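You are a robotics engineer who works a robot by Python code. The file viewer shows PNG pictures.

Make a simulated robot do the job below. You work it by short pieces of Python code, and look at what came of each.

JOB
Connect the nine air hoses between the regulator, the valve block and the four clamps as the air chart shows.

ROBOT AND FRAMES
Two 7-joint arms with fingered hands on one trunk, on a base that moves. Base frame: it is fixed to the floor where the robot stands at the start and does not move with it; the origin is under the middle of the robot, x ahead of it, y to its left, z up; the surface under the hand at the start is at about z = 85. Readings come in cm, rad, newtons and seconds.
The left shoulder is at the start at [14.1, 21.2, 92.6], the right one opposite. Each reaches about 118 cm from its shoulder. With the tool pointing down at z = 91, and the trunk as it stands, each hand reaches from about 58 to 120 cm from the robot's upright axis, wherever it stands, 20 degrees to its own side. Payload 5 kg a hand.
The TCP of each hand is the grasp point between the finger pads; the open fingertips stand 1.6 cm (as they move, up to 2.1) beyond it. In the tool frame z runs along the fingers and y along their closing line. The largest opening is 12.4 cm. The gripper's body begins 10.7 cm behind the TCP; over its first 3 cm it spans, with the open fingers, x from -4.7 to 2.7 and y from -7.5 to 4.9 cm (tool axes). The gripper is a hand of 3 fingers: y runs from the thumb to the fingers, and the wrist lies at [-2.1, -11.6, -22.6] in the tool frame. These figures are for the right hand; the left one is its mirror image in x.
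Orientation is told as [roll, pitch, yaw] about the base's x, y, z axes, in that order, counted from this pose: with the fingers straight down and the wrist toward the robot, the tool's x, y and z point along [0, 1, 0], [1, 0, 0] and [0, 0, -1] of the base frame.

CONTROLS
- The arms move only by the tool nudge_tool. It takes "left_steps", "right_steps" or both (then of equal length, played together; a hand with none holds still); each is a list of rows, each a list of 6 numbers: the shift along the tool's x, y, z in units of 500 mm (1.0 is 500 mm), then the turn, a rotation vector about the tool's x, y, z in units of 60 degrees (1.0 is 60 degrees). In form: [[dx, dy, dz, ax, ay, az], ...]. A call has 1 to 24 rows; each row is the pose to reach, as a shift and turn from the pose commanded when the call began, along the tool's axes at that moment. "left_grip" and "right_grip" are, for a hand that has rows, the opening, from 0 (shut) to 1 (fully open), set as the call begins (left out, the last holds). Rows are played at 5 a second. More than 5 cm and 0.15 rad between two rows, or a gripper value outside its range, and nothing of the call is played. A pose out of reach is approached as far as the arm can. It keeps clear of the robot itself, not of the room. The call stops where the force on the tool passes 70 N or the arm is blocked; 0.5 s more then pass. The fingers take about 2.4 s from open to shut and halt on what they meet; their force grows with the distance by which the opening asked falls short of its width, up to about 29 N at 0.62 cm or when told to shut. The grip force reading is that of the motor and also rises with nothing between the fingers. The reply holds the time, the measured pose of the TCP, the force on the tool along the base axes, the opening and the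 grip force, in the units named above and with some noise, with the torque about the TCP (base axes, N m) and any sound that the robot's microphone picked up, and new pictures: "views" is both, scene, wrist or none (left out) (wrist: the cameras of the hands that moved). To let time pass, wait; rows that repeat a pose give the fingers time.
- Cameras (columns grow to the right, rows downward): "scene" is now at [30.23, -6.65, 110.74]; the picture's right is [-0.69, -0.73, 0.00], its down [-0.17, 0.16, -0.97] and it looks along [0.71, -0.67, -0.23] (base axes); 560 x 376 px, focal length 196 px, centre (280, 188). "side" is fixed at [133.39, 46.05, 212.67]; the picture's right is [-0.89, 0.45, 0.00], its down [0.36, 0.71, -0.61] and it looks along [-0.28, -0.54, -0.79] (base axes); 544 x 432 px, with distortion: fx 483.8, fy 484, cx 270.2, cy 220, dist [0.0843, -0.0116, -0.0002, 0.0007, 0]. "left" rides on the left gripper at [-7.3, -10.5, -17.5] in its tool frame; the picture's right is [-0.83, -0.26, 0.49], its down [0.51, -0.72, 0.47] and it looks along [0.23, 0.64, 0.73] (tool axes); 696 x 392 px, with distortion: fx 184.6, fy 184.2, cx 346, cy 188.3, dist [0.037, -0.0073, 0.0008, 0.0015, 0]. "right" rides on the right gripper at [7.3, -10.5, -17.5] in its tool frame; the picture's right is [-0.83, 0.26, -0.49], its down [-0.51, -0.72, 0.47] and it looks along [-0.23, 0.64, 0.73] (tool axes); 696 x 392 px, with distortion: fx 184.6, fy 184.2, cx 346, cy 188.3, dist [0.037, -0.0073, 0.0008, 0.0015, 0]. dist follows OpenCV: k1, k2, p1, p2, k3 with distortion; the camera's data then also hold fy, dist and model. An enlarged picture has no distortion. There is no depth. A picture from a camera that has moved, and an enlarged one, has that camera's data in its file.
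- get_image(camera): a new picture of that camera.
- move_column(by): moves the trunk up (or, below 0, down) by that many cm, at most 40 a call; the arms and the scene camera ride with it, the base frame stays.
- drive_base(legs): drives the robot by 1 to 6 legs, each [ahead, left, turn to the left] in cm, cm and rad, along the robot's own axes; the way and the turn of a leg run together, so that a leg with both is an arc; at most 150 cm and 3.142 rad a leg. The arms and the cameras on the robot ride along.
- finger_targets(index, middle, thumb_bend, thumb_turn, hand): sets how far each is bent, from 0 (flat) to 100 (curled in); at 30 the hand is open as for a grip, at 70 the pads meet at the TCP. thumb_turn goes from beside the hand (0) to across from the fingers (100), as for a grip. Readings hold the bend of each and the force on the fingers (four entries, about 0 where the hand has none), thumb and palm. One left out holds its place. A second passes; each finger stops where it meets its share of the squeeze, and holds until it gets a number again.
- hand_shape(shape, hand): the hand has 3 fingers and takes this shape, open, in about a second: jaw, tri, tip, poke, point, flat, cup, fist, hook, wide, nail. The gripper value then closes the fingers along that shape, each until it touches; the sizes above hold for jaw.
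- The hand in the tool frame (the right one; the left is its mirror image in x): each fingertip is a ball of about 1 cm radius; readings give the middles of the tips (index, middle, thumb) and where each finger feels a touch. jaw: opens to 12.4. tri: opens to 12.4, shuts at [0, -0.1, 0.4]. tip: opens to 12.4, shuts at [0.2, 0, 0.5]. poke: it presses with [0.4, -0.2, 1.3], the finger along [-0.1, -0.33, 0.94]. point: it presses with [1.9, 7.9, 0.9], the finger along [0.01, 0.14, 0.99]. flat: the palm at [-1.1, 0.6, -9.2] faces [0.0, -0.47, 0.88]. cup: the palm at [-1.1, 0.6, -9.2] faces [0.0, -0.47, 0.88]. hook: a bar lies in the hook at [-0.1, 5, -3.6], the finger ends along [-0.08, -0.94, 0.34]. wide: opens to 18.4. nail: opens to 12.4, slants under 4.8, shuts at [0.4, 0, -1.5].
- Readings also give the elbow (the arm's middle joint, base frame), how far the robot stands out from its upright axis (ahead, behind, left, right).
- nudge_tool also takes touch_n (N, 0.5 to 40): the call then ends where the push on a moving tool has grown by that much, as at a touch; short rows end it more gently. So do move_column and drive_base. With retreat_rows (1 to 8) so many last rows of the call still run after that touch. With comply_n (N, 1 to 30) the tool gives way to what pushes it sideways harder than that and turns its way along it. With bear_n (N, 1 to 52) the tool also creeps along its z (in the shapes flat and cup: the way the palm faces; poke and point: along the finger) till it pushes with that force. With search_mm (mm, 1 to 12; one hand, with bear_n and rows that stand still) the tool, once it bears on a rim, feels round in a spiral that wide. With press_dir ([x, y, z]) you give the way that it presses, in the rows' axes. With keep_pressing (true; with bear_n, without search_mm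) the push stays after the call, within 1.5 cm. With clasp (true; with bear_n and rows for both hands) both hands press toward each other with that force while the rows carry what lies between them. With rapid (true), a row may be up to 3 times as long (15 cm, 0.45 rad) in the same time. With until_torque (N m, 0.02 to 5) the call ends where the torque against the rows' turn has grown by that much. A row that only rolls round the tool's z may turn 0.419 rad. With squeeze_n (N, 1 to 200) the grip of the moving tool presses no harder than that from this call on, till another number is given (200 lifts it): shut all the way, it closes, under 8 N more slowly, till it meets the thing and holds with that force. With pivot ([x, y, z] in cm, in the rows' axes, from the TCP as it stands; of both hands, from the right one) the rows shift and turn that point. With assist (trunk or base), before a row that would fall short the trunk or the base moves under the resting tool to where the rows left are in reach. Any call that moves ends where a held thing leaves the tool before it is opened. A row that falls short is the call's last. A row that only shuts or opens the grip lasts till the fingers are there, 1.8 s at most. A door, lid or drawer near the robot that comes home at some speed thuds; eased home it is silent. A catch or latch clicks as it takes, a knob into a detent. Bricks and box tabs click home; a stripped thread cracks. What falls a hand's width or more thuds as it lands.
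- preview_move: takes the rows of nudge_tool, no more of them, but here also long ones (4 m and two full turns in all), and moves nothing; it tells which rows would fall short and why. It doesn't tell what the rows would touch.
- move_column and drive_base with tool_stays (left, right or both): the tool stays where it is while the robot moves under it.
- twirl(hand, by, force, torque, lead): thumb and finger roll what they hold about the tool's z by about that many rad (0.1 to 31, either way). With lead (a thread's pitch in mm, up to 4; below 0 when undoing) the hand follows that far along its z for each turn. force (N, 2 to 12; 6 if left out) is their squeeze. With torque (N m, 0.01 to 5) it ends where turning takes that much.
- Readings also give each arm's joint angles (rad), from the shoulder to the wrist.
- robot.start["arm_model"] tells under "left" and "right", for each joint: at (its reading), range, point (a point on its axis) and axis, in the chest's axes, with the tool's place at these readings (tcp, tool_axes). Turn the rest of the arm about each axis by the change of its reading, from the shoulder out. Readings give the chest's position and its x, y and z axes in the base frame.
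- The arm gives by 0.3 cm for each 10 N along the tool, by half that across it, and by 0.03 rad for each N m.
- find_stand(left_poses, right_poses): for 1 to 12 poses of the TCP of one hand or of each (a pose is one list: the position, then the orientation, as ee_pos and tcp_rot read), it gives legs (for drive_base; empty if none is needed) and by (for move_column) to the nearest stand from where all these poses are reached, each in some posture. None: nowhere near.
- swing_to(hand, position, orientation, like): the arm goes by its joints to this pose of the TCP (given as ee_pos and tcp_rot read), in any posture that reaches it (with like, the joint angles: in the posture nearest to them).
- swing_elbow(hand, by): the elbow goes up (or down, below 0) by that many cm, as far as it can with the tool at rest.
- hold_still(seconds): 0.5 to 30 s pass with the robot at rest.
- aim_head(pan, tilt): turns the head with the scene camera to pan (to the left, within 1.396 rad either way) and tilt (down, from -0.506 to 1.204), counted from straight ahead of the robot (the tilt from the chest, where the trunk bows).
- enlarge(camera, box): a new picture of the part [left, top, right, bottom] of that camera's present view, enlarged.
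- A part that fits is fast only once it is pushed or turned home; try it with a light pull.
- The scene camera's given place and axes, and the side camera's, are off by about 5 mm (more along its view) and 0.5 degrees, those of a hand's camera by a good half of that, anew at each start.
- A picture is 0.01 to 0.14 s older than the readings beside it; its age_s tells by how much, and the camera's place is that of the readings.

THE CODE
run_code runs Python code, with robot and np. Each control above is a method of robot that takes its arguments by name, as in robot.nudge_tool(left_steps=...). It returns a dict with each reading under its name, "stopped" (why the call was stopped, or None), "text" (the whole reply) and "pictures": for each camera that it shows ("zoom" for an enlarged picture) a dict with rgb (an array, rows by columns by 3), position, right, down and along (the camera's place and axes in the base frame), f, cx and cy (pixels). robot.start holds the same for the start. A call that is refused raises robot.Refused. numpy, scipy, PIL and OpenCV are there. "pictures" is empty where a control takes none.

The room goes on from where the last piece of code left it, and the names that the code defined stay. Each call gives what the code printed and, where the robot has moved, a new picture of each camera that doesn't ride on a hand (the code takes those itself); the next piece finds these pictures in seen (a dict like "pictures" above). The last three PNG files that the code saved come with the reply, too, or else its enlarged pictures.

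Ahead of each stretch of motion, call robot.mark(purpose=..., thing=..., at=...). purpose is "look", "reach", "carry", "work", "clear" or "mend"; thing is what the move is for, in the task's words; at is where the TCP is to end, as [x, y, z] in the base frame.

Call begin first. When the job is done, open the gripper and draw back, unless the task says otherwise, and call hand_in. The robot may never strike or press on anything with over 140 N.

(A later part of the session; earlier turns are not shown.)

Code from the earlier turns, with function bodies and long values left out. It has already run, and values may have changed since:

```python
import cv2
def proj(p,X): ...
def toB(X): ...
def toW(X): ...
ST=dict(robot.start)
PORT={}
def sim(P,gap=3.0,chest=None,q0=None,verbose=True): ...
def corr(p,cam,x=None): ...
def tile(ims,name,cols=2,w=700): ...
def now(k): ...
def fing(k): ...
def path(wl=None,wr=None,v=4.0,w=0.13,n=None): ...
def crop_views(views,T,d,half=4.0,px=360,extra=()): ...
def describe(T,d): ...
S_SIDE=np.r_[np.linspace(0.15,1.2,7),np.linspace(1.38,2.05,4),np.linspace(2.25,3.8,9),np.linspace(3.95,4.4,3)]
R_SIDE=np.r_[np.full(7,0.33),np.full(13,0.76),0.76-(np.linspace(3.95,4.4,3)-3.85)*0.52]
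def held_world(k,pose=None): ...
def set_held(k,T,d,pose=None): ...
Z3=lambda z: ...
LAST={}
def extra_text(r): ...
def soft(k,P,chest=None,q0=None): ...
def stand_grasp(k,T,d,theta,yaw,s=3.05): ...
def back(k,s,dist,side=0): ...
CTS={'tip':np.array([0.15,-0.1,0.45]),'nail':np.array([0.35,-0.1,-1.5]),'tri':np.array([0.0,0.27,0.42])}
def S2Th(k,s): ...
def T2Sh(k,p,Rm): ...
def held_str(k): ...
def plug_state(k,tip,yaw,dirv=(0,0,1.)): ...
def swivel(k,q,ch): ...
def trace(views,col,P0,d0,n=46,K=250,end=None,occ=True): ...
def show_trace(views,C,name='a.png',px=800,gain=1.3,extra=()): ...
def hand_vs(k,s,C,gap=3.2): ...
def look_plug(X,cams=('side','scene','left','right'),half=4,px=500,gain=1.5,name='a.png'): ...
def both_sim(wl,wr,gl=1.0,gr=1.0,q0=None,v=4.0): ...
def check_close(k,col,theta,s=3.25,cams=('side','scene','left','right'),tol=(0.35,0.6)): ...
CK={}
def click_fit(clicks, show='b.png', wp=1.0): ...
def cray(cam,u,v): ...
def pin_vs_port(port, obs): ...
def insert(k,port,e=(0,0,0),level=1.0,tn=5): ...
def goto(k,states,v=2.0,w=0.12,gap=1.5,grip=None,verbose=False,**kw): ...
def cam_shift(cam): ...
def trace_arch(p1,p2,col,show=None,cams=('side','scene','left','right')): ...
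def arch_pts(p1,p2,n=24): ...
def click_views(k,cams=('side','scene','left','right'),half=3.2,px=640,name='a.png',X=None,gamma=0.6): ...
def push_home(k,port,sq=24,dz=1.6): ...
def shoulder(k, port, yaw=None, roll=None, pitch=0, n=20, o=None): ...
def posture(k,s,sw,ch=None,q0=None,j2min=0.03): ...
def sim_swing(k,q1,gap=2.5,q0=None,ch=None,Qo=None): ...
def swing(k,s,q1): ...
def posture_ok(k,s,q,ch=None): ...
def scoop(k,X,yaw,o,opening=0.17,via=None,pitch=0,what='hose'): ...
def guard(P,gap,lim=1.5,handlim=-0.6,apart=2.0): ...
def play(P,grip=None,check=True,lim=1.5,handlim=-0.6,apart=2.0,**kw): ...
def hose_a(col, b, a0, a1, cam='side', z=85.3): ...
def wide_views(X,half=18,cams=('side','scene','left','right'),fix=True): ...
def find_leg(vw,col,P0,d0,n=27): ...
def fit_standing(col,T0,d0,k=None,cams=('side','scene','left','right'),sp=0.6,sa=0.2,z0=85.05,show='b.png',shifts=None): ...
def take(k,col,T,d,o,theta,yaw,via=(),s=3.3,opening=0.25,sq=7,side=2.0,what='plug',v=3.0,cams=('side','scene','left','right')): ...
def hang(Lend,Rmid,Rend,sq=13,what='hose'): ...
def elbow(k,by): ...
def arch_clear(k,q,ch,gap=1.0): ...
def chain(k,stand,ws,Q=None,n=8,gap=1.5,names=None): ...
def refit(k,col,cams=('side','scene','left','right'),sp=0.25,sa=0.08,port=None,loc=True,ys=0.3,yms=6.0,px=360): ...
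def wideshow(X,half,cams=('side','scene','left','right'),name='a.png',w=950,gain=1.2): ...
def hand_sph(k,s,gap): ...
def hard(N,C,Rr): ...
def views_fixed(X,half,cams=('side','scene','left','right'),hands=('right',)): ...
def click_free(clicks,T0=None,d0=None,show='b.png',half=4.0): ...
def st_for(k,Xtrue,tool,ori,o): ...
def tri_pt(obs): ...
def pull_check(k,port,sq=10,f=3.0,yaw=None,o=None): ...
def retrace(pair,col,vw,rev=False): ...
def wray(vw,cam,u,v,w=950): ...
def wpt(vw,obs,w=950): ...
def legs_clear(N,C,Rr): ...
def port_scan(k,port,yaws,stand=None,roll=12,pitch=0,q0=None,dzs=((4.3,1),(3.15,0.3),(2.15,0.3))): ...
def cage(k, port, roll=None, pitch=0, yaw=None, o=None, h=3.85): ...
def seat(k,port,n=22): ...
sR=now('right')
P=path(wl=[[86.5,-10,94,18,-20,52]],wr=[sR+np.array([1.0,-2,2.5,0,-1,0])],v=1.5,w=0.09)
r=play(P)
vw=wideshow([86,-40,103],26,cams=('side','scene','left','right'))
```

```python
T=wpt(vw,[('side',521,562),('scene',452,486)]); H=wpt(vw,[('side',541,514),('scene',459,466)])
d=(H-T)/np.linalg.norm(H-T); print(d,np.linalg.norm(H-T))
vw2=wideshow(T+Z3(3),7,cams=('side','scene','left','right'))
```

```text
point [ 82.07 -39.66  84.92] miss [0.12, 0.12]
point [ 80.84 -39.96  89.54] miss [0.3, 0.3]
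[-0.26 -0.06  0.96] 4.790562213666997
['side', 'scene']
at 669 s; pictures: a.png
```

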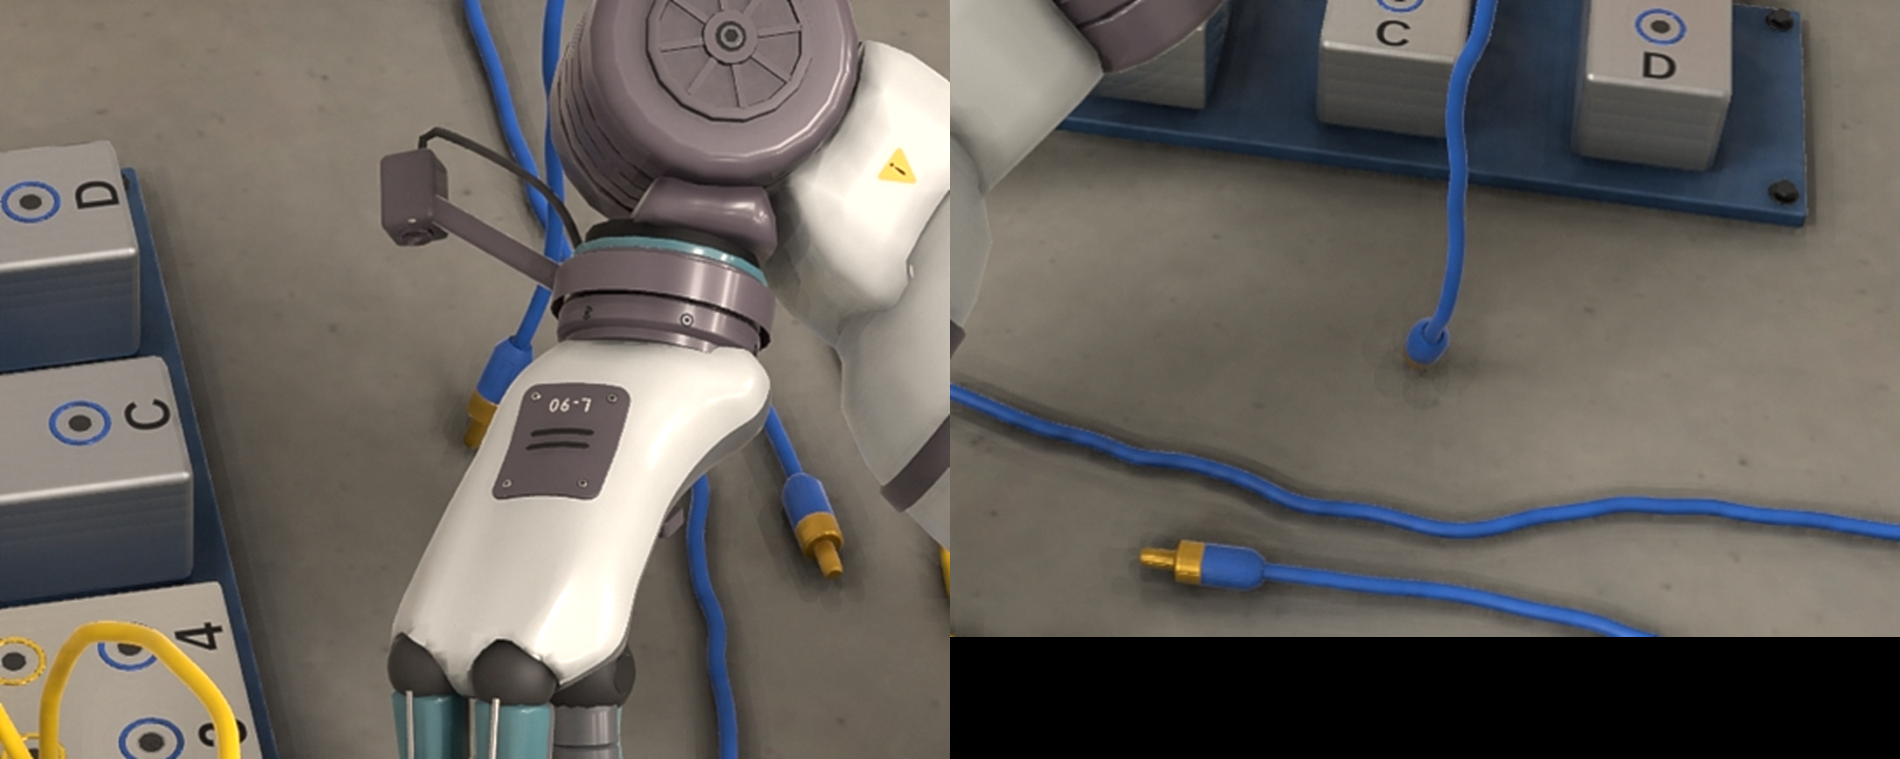

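```python
T,d,_=fit_standing('b',[82.1,-39.7,85.05],[-0.26,-0.1,0.96],cams=('side','scene'),shifts={})
C=trace(vw,'b',T+4.5*d,d,n=40,K=400)
print(np.round(C[::3],1))
for yaw in (5,15,25):
    g=stand_grasp('left',T-np.array([0,-0.2,-0.08]),d,76,yaw,s=3.25); 
    N,Cs,Rr,_=hand_sph('left',g,2.6)
    D=np.linalg.norm(Cs[:,None]-C[None],axis=2).min(1)-Rr
    print(yaw,np.round(g,1),sorted([(round(x,1),n) for x,n in zip(D,N)])[:6])
```

```text
scene ports ['Dy', 'Db', 'Cb', 'By', 'Bb', 'Ab'] shift [-0.    0.07 -0.  ]
tip [ 82.3  -39.44  85.05] dir [-0.42 -0.12  0.9 ] elev 64.0 az -163.5 | side 0.29/0.57 scene 0.13/0.62
[[ 80.4 -40.   89.1]
 [ 78.6 -39.8  91.5]
 [ 76.6 -39.8  93.7]
 [ 75.  -39.7  96.2]
 [ 73.1 -39.7  98.6]
 [ 71.4 -39.7 101. ]
 [ 69.6 -39.7 103.4]
 [ 67.9 -39.8 105.9]
 [ 66.1 -39.8 108.3]
 [ 64.3 -39.8 110.7]
 [ 62.5 -39.8 113.1]
 [ 60.8 -39.8 115.5]
 [ 59.  -39.9 118. ]
 [ 57.3 -39.9 120.4]]
5 [ 80.9 -39.6  88.1  -7.9 -25.3   2.4] [(np.float64(-0.7), 'palm2'), (np.float64(-0.5), 'palm3'), (np.float64(0.7), 'thenar'), (np.float64(1.2), 'palm1'), (np.float64(1.3), 'flange'), (np.float64(1.6), 'tip')]
15 [ 80.9 -39.6  88.1 -13.2 -26.   14.6] [(np.float64(-1.3), 'palm2'), (np.float64(-0.6), 'palm3'), (np.float64(0.8), 'palm1'), (np.float64(0.9), 'thenar'), (np.float64(1.3), 'flange'), (np.float64(1.6), 'tip')]
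25 [ 80.9 -39.6  88.1 -18.6 -25.6  27. ] [(np.float64(-1.8), 'palm2'), (np.float64(-0.5), 'palm3'), (np.float64(0.4), 'palm1'), (np.float64(1.3), 'thenar'), (np.float64(1.5), 'flange'), (np.float64(1.6), 'tip')]
at 673 s; pictures: b.png
```

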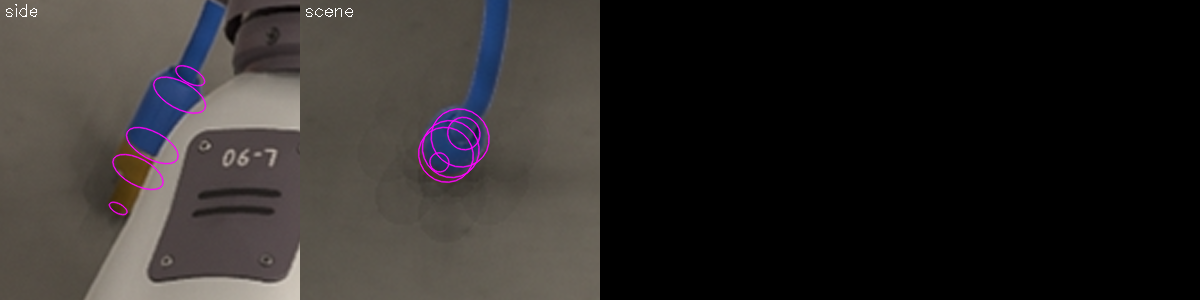

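```python
def poly3(vw,camA,ptsA,camB,ptsB,w=950):
    ptsB=np.array(ptsB,float); t=np.linspace(0,len(ptsB)-1,200); PB=np.stack([np.interp(t,np.arange(len(ptsB)),ptsB[:,i]) for i in (0,1)],1)
    RB=[wray(vw,camB,u,v,w) for u,v in PB]; out=[]
    for u,v in ptsA:
        o,a=wray(vw,camA,u,v,w); best=None
        for ob,b in RB:
            n=np.cross(a,b); dist=abs((ob-o)@n)/np.linalg.norm(n)
            if best is None or dist<best[0]:
                tt=np.linalg.lstsq(np.stack([a,-b],1),ob-o,rcond=None)[0]; best=(dist,(o+tt[0]*a+ob+tt[1]*b)/2)
        out.append(np.r_[best[1],best[0]])
    return np.array(out)
Hs=poly3(vw,'side',[(541,514),(552,480),(557,400),(562,320),(570,250),(555,160),(530,90),(490,35),(440,14)],'scene',[(459,466),(466,420),(468,380),(480,320),(500,280),(508,210),(530,140),(560,80),(590,35),(610,10)])
print(np.round(Hs,1))
T=wpt(vw2,[('side',472,443),('scene',470,366)]); H=wpt(vw2,[('side',522,343),('scene',486,333)]); print((H-T)/np.linalg.norm(H-T),np.linalg.norm(H-T))
```

```text
[[ 80.8 -40.   89.5   0.6]
 [ 79.9 -40.2  92.3   0. ]
 [ 80.  -40.1 100.    0.1]
 [ 80.  -40.3 106.9   0. ]
 [ 79.5 -41.1 112.    0. ]
 [ 80.9 -41.4 119.    0. ]
 [ 82.5 -42.5 123.6   0.1]
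 [ 84.8 -44.1 126.8   0. ]
 [ 87.7 -45.5 127.7   0. ]]
point [ 82.13 -39.7   84.78] miss [0.05, 0.05]
point [ 80.54 -40.09  89.12] miss [0.07, 0.07]
[-0.34 -0.08  0.94] 4.633175754575203
at 673 s; pictures: none, as the robot has not moved
```

```python
from scipy.interpolate import interp1d
Cv=interp1d(np.arange(len(Hs)),Hs[:,:3],axis=0)(np.linspace(0,len(Hs)-1,80)); Cv=Cv[Cv[:,2]>90.5]
T=np.array([82.15,-39.65,85.0]); d=np.array([-0.35,-0.09,0.932]); oL=np.array([0,-0.2,-0.08])
for th,yaw in ((76,5),(72,5),(76,-5),(72,15)):
    g=stand_grasp('left',T-oL,d,th,yaw,s=3.25); print(th,yaw,np.round(g,1),hand_vs('left',g,Cv,2.6))
g=stand_grasp('left',T-oL,d,74,5,s=3.25)
via=[np.array([80,-16,95,6,-20,18]),np.array([79,-29,94,-3,-20,4])]
P=path(wl=via+[back('left',g,3.5,2.0),g],v=3.0); sim(P,gap=3.0); soft('left',P)
for i in range(0,len(P['left']),2):
    s=T2Sh('left',*P['left'][i]) if T2Sh.__code__.co_argcount==3 else T2Sh('left',P['left'][i]); print(i,np.round(s,1),hand_vs('left',s,Cv,2.6))
```

```text
76 5 [ 81.  -39.7  88.1 -10.1 -20.9   3.6] (-0.6, 'MCP')
72 5 [ 81.  -39.7  88.1 -14.1 -20.9   3.6] (0.0, 'MCP')
76 -5 [ 81.  -39.7  88.1  -6.2 -19.8  -7.7] (-0.8, 'MCP')
72 15 [ 81.  -39.7  88.1 -18.2 -21.2  15.1] (0.4, 'MCP')
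 sim left N 16 | near 2.6 mtip table 15 | chart 11.2 fa19 0 | ikerr 0.00 lim 0.01 q [ 0.57  0.38 -0.87  2.08 -0.16 -1.15  0.98] elbow [32.68 -3.21 91.42]
 arms apart 13.8 cam fa19 13
  arches left 7.6 MCP 2y-Ay 0
0 [ 86.1 -10.   94.1  17.4 -20.   50. ] (8.5, 'cam')
2 [ 83.2 -11.2  94.6  13.4 -20.   36.9] (7.8, 'cam')
4 [ 80.9 -13.8  94.9   8.9 -20.   24.4] (11.9, 'cam')
6 [ 79.7 -17.4  95.    4.6 -20.   15. ] (15.1, 'cam')
8 [ 79.2 -23.7  94.6   0.6 -20.    7. ] (13.6, 'MCP')
10 [ 79.  -30.1  93.8  -4.2 -20.    3.9] (7.8, 'tip')
12 [ 79.6 -36.   91.6 -11.6 -20.8   3.6] (2.2, 'tip')
14 [ 80.8 -39.4  88.6 -12.1 -20.9   3.6] (-0.1, 'MCP')
at 673 s; pictures: none, as the robot has not moved
```

```python
ok,ims=take('left','b',T,d,oL,73,9,via=[np.array([80,-17,95,5,-20,19]),np.array([79,-29,93.5,-5,-20,9])],s=3.25,opening=0.21,sq=11,what='blue plug for valve 2')
print(ok); tile(ims,'a.png',cols=4,w=360)
```

```text
grasp [ 81.  -39.7  88.1 -14.8 -21.1   8.2]
 sim left N 16 | near 2.6 mtip table 15 | chart 11.2 fa19 0 | ikerr 0.00 lim 0.01 q [ 0.55  0.36 -0.87  2.08 -0.22 -1.16  1.05] elbow [31.99 -4.02 90.9 ]
 arms apart 13.4 cam fa33 15
  arches left 7.6 MCP 2y-Ay 0
left S [ 81.15 -39.64  88.02 -14.55 -21.2    8.12] gap 2.63 grip 0.1 tips [-1.22, 2.36, 0.51] [0.07, -2.38, 0.38] ff 0.0 0.0 touch None F [0.0, 0.4, 0.4]
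left ports [] shift [0. 0. 0.] | vs cmd [ 0.07  0.09 -0.02]
scene ports ['Dy', 'Db', 'Cb', 'By', 'Bb', 'Ab', '4y', '4b', '3y', '3b', '2b', '1b'] shift [-0.01  0.07 -0.01]
left tip [ 82.39 -39.08  85.41] dir [-0.39 -0.16  0.91] elev 65.0 az -157.9 | side 0.27/0.49 scene -0.00/0.34 left 0.16/0.60
   in hand: theta 69.7 yawmis -3.0 pinch at 3.03 offset [ 0.06  0.15 -0.03] | moved [0.17 0.25 0.34]
  > stops so far: 1
left S [ 81.15 -39.61  88.04 -14.55 -21.2    8.12] gap 0.57 grip 8.2 tips [-1.2, 1.22, 0.42] [0.09, -1.35, 0.34] ff 4.7 8.3 touch [[-0.72, 0.67, 0.35], [0.6, 0.74, 1.33], [-0.1, -0.48, 0.44]] F [0.37, -0.07, 0.55]
[4.7, 5.0, 0.0, 0.0, 8.3, 0.0] [[-1.2, 1.22, 0.42], [1.25, 1.2, 0.48], [0.09, -1.35, 0.34]]
True
at 686 s; pictures: scene, side, a.png
```

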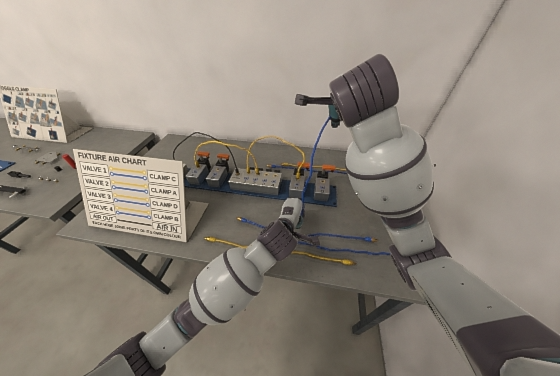

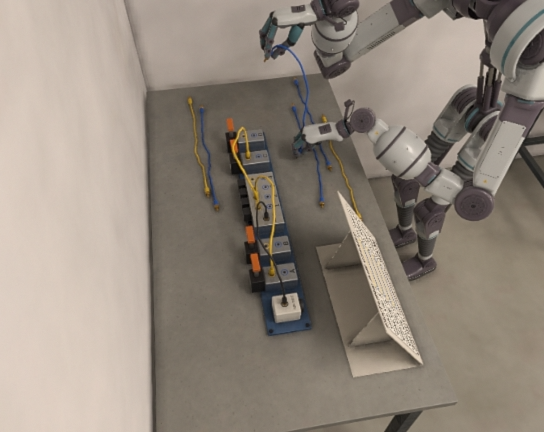

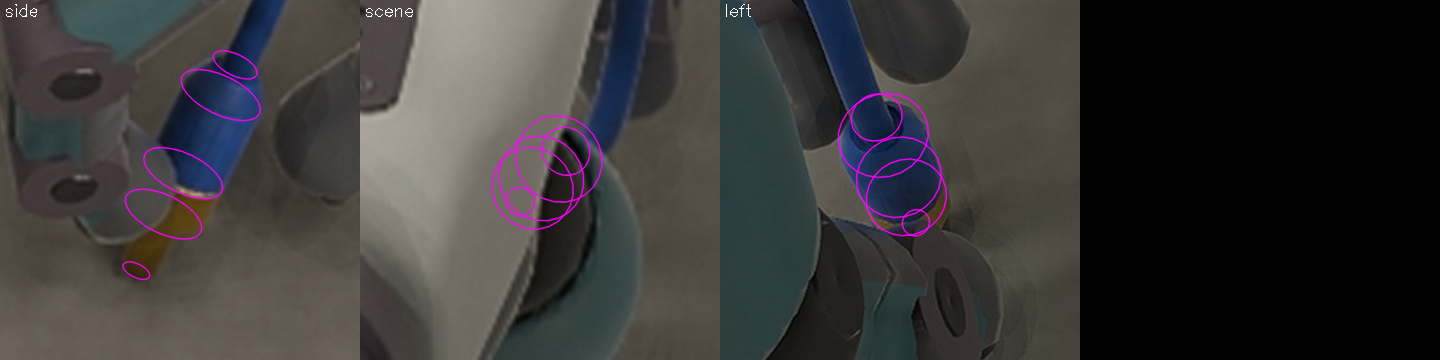

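```python
ims=refit('left','b',cams=('side','left'),ys=0.3); tile(ims,'a.png',cols=4,w=400)
hov=plug_state('left',PORT['2b']+Z3(1.1)-oL,50); print(np.round(hov,1))
sL=now('left'); sR=now('right')
wl=[sL+np.array([1.5,2,9,0,2,4]), hov+np.array([-4,-2,6,2,-8,-8]), hov]
wr=[sR+np.array([3,2,3,0,0,2]), np.array([101,-31,129,4,-26,0]), np.array([104,-28,127,4,-24,4])]
P,Q=both_sim(wl,wr,0.6,0.6,v=3.0)
```

```text
left ports [] shift [0. 0. 0.] | vs cmd [0.05 0.11 0.02]
left tip [ 82.24 -39.04  85.61] dir [-0.34 -0.17  0.93] elev 67.7 az -153.7 | side 0.16/0.49 left 0.13/0.51
   in hand: theta 68.8 yawmis -0.0 pinch at 2.83 offset [ 0.07  0.25 -0.03] | moved [-0.13  0.02  0.16]
[ 96.6 -18.   95.1 -21.2   0.   50. ]
 sim left N 15 | near 1.3 tip plug2y 14 | chart 9.8 fa19 14 | ikerr 0.00 lim 0.35 q [ 0.77  0.18 -0.39  1.76 -0.07 -1.57  1.18] elbow [43.83 -9.42 94.48]
 sim right N 15 | near 9.2 el2 table 0 | chart 34.8 cam 14 | ikerr 0.00 lim 0.12 q [ 1.24  0.1  -0.51  1.74  0.01 -1.63  0.62] elbow [ 68.36 -58.31 110.16]
 arms apart 6.6 cam fa19 7
  arches left 0.4 MCP 2y-Ay 14
  arches right 17.4 ttip 1y-Cy 14
at 690 s; pictures: a.png
```

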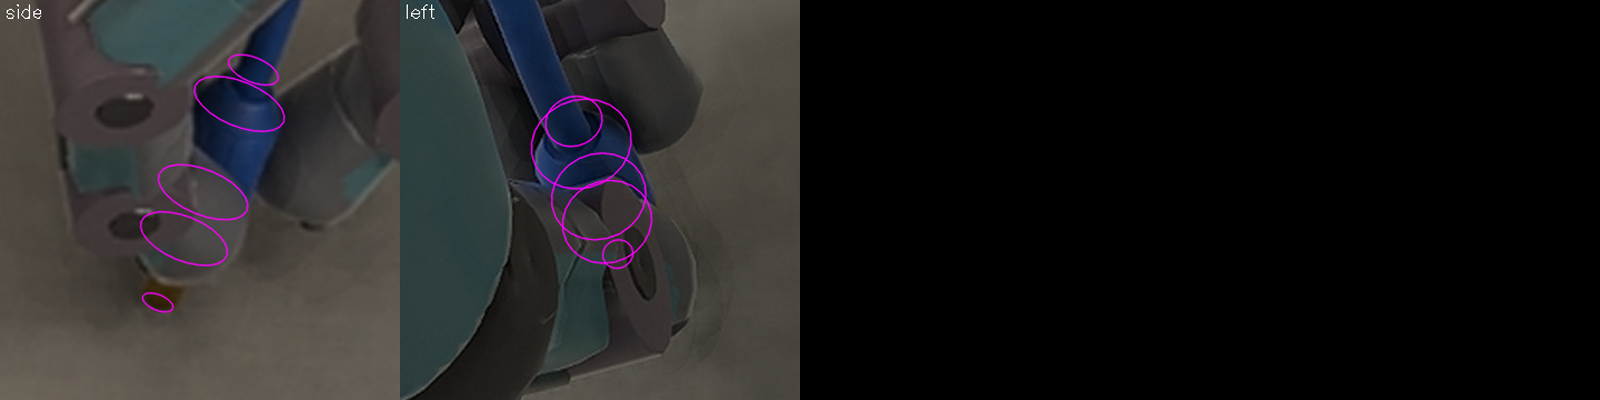

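```python
pose=LAST['left'][2]; d=np.array([-0.35,-0.125,0.928]); d/=np.linalg.norm(d); T=np.array([82.3,-39.3,85.08]); set_held('left',T,d,pose); print(held_str('left'))
hov=plug_state('left',PORT['2b']+Z3(1.2)-oL,50); print(np.round(hov,1))
wl=[sL+np.array([1.5,2,9,0,2,4]), hov+np.array([-4,-2,6,2,-8,-8]), hov]
P,Q=both_sim(wl,wr,0.6,0.6,v=2.8)
robot.mark(purpose='carry',thing='blue hose to valve 2',at=S2Th('left',hov)[0].tolist())
r=play(P); fing('left'); fing('right'); print(extra_text(r))
click_views('left')
```

```text
in hand: theta 71.3 yawmis -0.1 pinch at 3.30 offset [-0.09  0.07  0.03]
[ 96.5 -17.8  95.7 -18.7   0.1  50. ]
 sim left N 16 | near 1.6 tip plug2y 15 | chart 9.8 fa19 15 | ikerr 0.00 lim 0.33 q [ 0.8   0.17 -0.4   1.75 -0.08 -1.61  1.16] elbow [44.86 -9.43 95.13]
 sim right N 16 | near 9.1 el2 table 0 | chart 34.8 cam 15 | ikerr 0.00 lim 0.12 q [ 1.24  0.1  -0.51  1.74  0.01 -1.63  0.62] elbow [ 68.36 -58.31 110.16]
 arms apart 6.2 cam fa19 8
  arches left -0.2 MCP 2y-Ay 15
  arches right 17.4 ttip 1y-Cy 15
left S [ 96.63 -17.79  95.63 -18.56   0.23  49.78] gap 0.27 grip 10.8 tips [-1.29, 1.12, 0.48] [-0.06, -1.25, 0.37] ff 5.1 10.2 touch [[-0.83, 0.84, 0.3], [0.62, 0.67, 0.85], [-0.15, -0.38, 0.41]] F [-0.4, 0.5, 0.1]
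right S [103.98 -28.28 126.72   4.13 -23.55   3.88] gap 0.0 grip 6.5 tips [1.31, 0.79, 0.58] [0.0, -1.47, 0.37] ff 7.2 7.7 touch [[0.73, 0.39, 0.59], [-0.59, 0.42, 0.82], [-0.06, -0.6, 0.49]] F [-0.6, -0.1, -0.5]
stops so far: 1
left ports ['Cb', '4y', '4b', '3y', '3b'] shift [ 0.1  -0.04 -0.02] | vs cmd [ 0.08 -0.09 -0.1 ]
right ports [] shift [0. 0. 0.] | vs cmd [-0.18 -0.22 -0.34]
scene ports ['Dy', 'Db', 'Cb', 'Ab', '4y', '4b', '3y', '3b', '2b', '1b'] shift [-0.    0.07  0.01]
['side', 'scene', 'left', 'right']
at 695 s; pictures: scene, side, a.png
```

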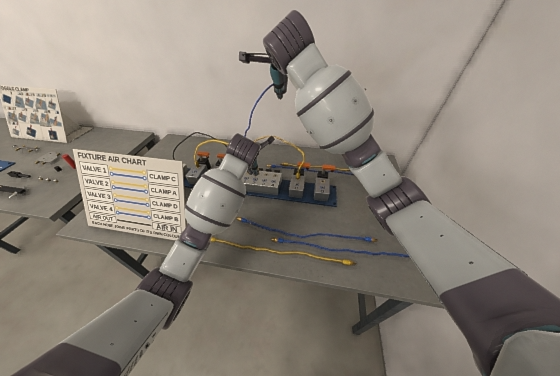

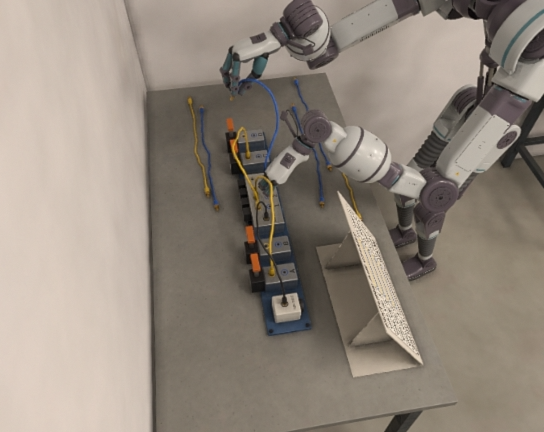

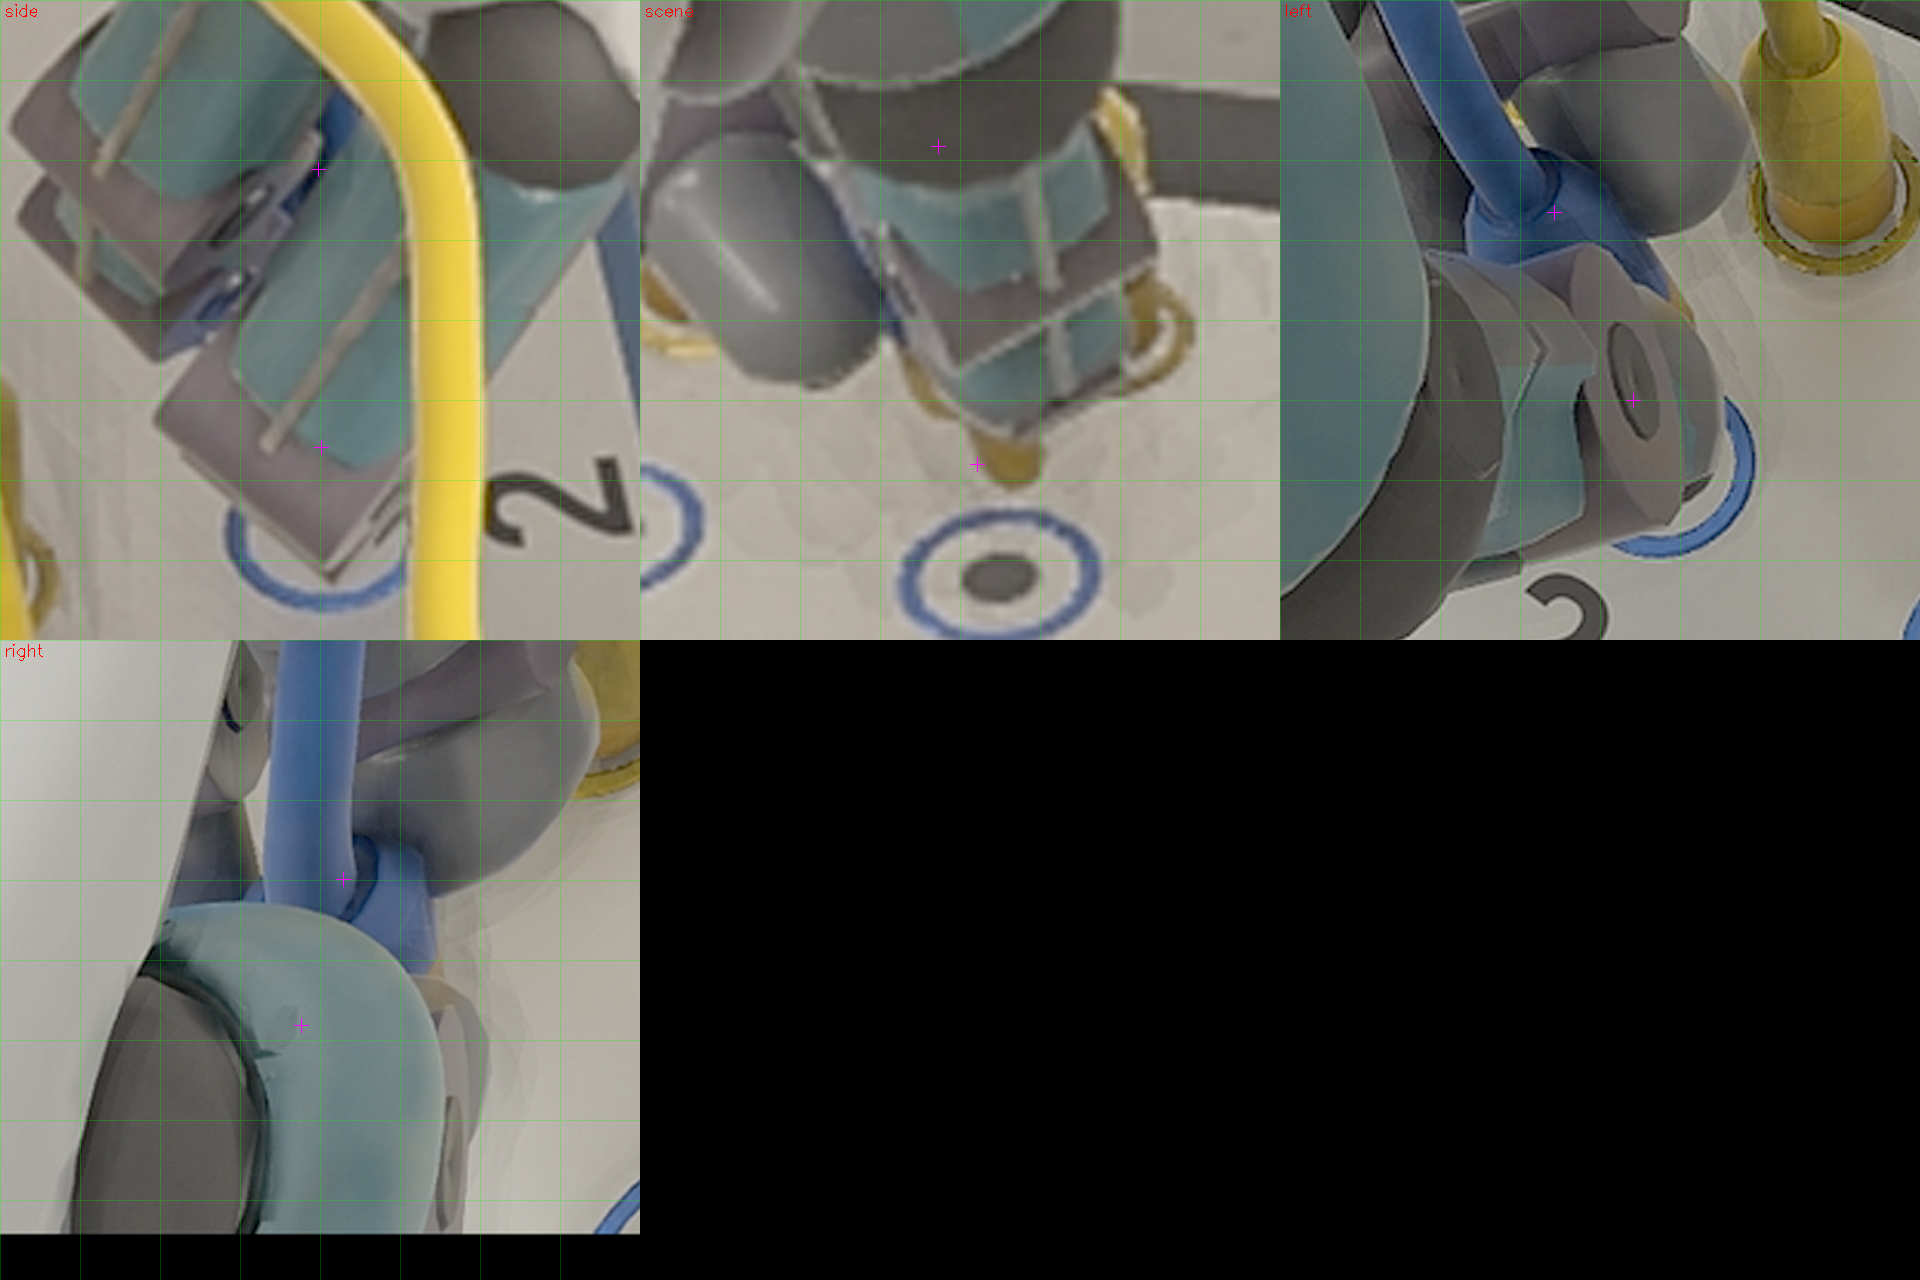

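```python
click_fit([('scene',0.3,371,457),('left',4.5,240,187),('right',4.5,328,238)],wp=0.6)
print(LAST['left'][0]-PORT['2b'])
z,uv,sc,px=CK['scene']; c=corr(z,'scene'); print((proj(c,toW(PORT['2b']))[0]-uv)*sc+px/2)
```

```text
left tip [ 96.09 -18.48  93.07] dir [0.11 0.15 0.98] elev 79.2 az 55.5 | in hand: theta 72.7 yawmis 10.7 pinch at 2.65 offset [ 0.03 -0.32 -0.07] | miss [0.01, 0.02, 0.05]
[-0.57 -0.51  1.94]
[359.87 577.81]
at 695 s; pictures: b.png
```

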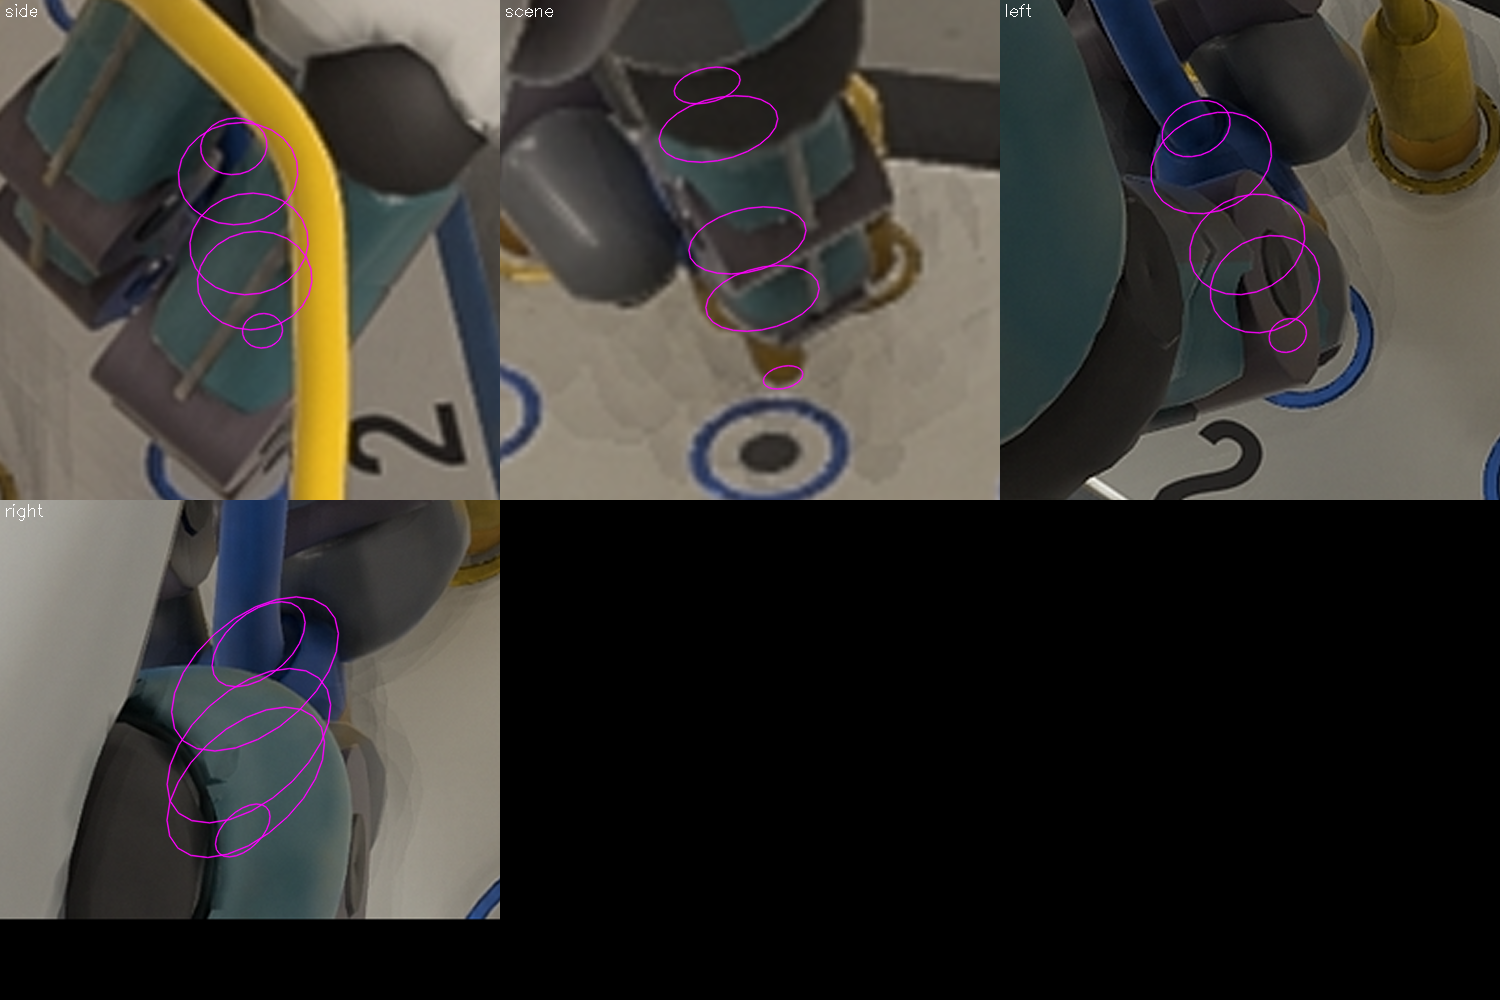

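```python
print(ST['left_fingertips'])
z,uv,sc,px=CK['left']; X=LAST['left'][0]+2.25*LAST['left'][1]
ims=[]
for cam in ('left','right','scene'):
    z,uv,sc,px=CK[cam]
    im=cv2.warpAffine(np.asarray(z['rgb']),np.array([[sc,0,px/2-(uv[0]-0.5)*sc-0.5],[0,sc,px/2-(uv[1]-0.5)*sc-0.5]]),(px,px),flags=cv2.INTER_CUBIC); ims.append(np.clip((im/255.)**0.5*255,0,255).astype(np.uint8))
tile(ims,'a.png',cols=3,w=640)
```

```text
[[-1.29, 1.12, 0.48], [1.25, 1.11, 0.5], [-0.06, -1.25, 0.37]]
at 695 s; pictures: a.png
```

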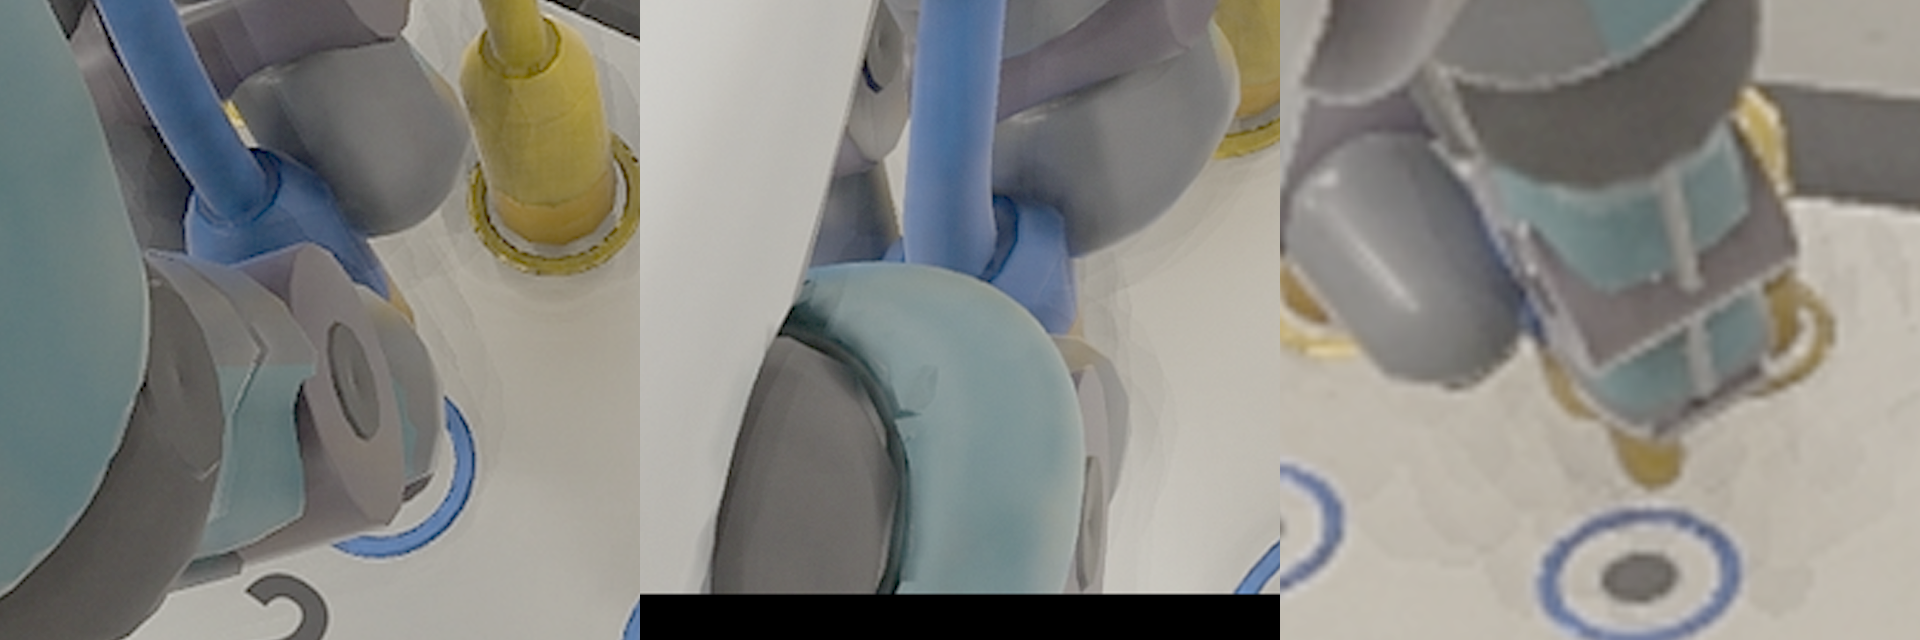

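```python
print(S_SIDE,R_SIDE,CTS)
def edge_fit(pts,edges=(),show='b.png',ws=1.0,yc=None):
    # pts: (cam,s,u,v) on the axis; edges: (cam,radius,u,v,s or None) on the silhouette; pinch prior from the fingertips
    from scipy.optimize import least_squares
    k=CK['k']; pose=CK['pose']; T0,d0=held_world(k,pose); tips=np.array(ST[k+'_fingertips'],float)
    yc=((tips[0,1]+tips[1,1])/2-0.95+tips[2,1]+1.57)/2 if yc is None else yc; xc=(tips[0,0]+tips[1,0])/2
    mid=toB(pose[0]+pose[1]@np.array([xc,yc,0.43])); xb,yb=toB(pose[1][:,0]),toB(pose[1][:,1])
    sg=lambda cam:0.04 if cam==k else 0.06 if cam in('scene','side') else 0.12
    R1=[(cray(cam,u,v),s,sg(cam)) for cam,s,u,v in pts]; R2=[(cray(cam,u,v),r_,s,sg(cam)) for cam,r_,u,v,s in edges]
    def un(x): d=d0+x[3:]; return T0+x[:3],d/np.linalg.norm(d)
    def res(x):
        T,d=un(x); r=[np.cross(T+s*d-o,vv)/g for (o,vv),s,g in R1]
        for (o,vv),r_,s,g in R2:
            n=np.cross(d,vv); n/=np.linalg.norm(n); r.append([(abs((T-o)@n)-r_)/g])
            if s is not None: tt=np.linalg.lstsq(np.stack([d,-vv],1),o-T,rcond=None)[0]; r.append([(tt[0]-s)/(2*g/np.linalg.norm(np.cross(d,vv)))])
        sp=(mid-T)@d; C=T+sp*d
        return np.r_[np.concatenate(r) if r else [],ws*(C-mid)@yb/0.1,ws*(C-mid)@xb/0.15,(sp-3.25)/0.35,x[3:]/0.25]
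    sol=least_squares(res,np.zeros(6)); T,d=un(sol.x); set_held(k,T,d,pose); LAST[k]=(T,d,pose)
    cov=np.linalg.inv(sol.jac.T@sol.jac); print(k,describe(T,d),'|',held_str(k),'| sd',np.sqrt(np.diag(cov))[:3],'chi',round(2*sol.cost,1))
    if show: tile(crop_views([(c,CK[c][0]) for c in CK if c not in('pose','k')],T,d,half=3.2,px=480),show,cols=4,w=480)
    return T,d
T,d=edge_fit([('scene',0.3,371,457),('left',4.5,237,185),('right',4.5,326,238)],[('left',0.76,390,290,2.0),('left',0.76,340,200,None),('left',0.76,188,240,None),('scene',0.76,256,345,2.0),('scene',0.76,278,400,1.3),('right',0.76,437,310,None)])
print(T-PORT['2b'])
```

```text
[0.15 0.33 0.5  0.68 0.85 1.03 1.2  1.38 1.6  1.83 2.05 2.25 2.44 2.64 2.83 3.02 3.22 3.41 3.61 3.8  3.95 4.18 4.4 ] [0.33 0.33 0.33 0.33 0.33 0.33 0.33 0.76 0.76 0.76 0.76 0.76 0.76 0.76 0.76 0.76 0.76 0.76 0.76 0.76 0.71 0.59 0.47] {'tip': array([ 0.15, -0.1 ,  0.45]), 'nail': array([ 0.35, -0.1 , -1.5 ]), 'tri': array([0.  , 0.27, 0.42])}
left tip [ 96.54 -18.36  92.7 ] dir [0.04 0.17 0.98] elev 79.9 az 76.0 | in hand: theta 76.1 yawmis 9.0 pinch at 2.96 offset [-0.02  0.04  0.01] | sd [0.09 0.06 0.08] chi 11.0
[-0.12 -0.39  1.56]
at 695 s; pictures: b.png
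```

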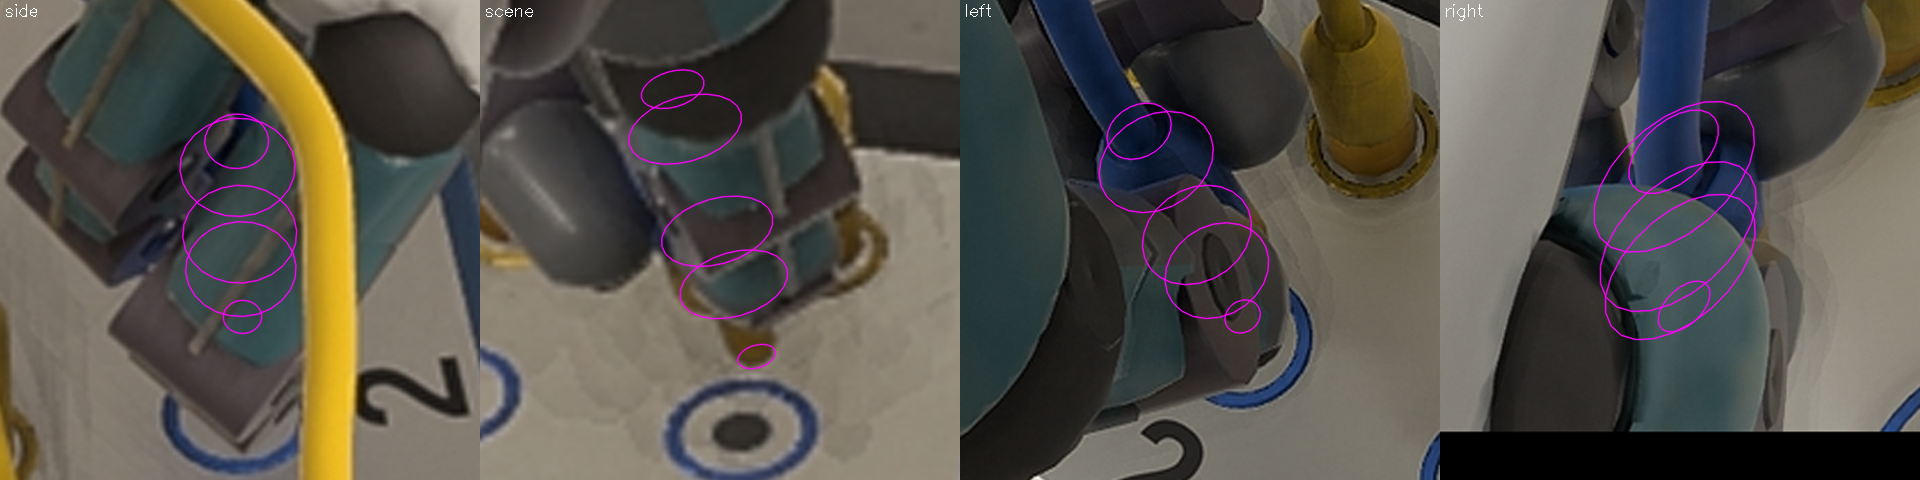

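```python
T,d,pose=LAST['left']; T=PORT['2b']+np.array([-0.02,-0.34,1.52]); d=np.array([0.02,0.165,0.986]); d/=np.linalg.norm(d); LAST['left']=(T,d,pose); set_held('left',T,d,pose)
dep=insert('left','2b',tn=4,level=0.85)
print(ST['left_finger forces'],ST['left_fingertips'])
click_views('left')
```

```text
STOPPED stopped in row 9 (left hand): the force on the tool changed by as much as was asked; the commanded pose now lies on the row's line, as far along as the tool got
left S [ 96.61 -17.78  94.33 -14.27  -6.76  49.55] gap 0.27 grip 11.1 tips [-1.29, 1.12, 0.48] [-0.06, -1.25, 0.37] ff 5.7 10.5 touch [[-0.84, 0.83, 0.36], [0.53, 0.65, 0.88], [-0.22, -0.46, 0.4]] F [-1.0, 0.3, 0.7]
depth by the hand -0.19 stops so far: 1 | stopped in row 9 (left hand): the force on
[5.7, 7.8, 0.0, 0.0, 10.5, 0.0] [[-1.29, 1.12, 0.48], [1.25, 1.11, 0.5], [-0.06, -1.25, 0.37]]
left ports ['Cb', '4y', '4b', '3y', '3b'] shift [ 0.14  0.07 -0.11] | vs cmd [-0.02 -0.15 -0.02]
right ports [] shift [0. 0. 0.] | vs cmd [-0.16 -0.2  -0.36]
scene ports ['Dy', 'Db', 'Cb', 'By', 'Bb', 'Ab', '4y', '4b', '3y', '3b', '2b'] shift [-0.    0.07 -0.  ]
['side', 'scene', 'left', 'right']
at 697 s; pictures: scene, side, a.png
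```

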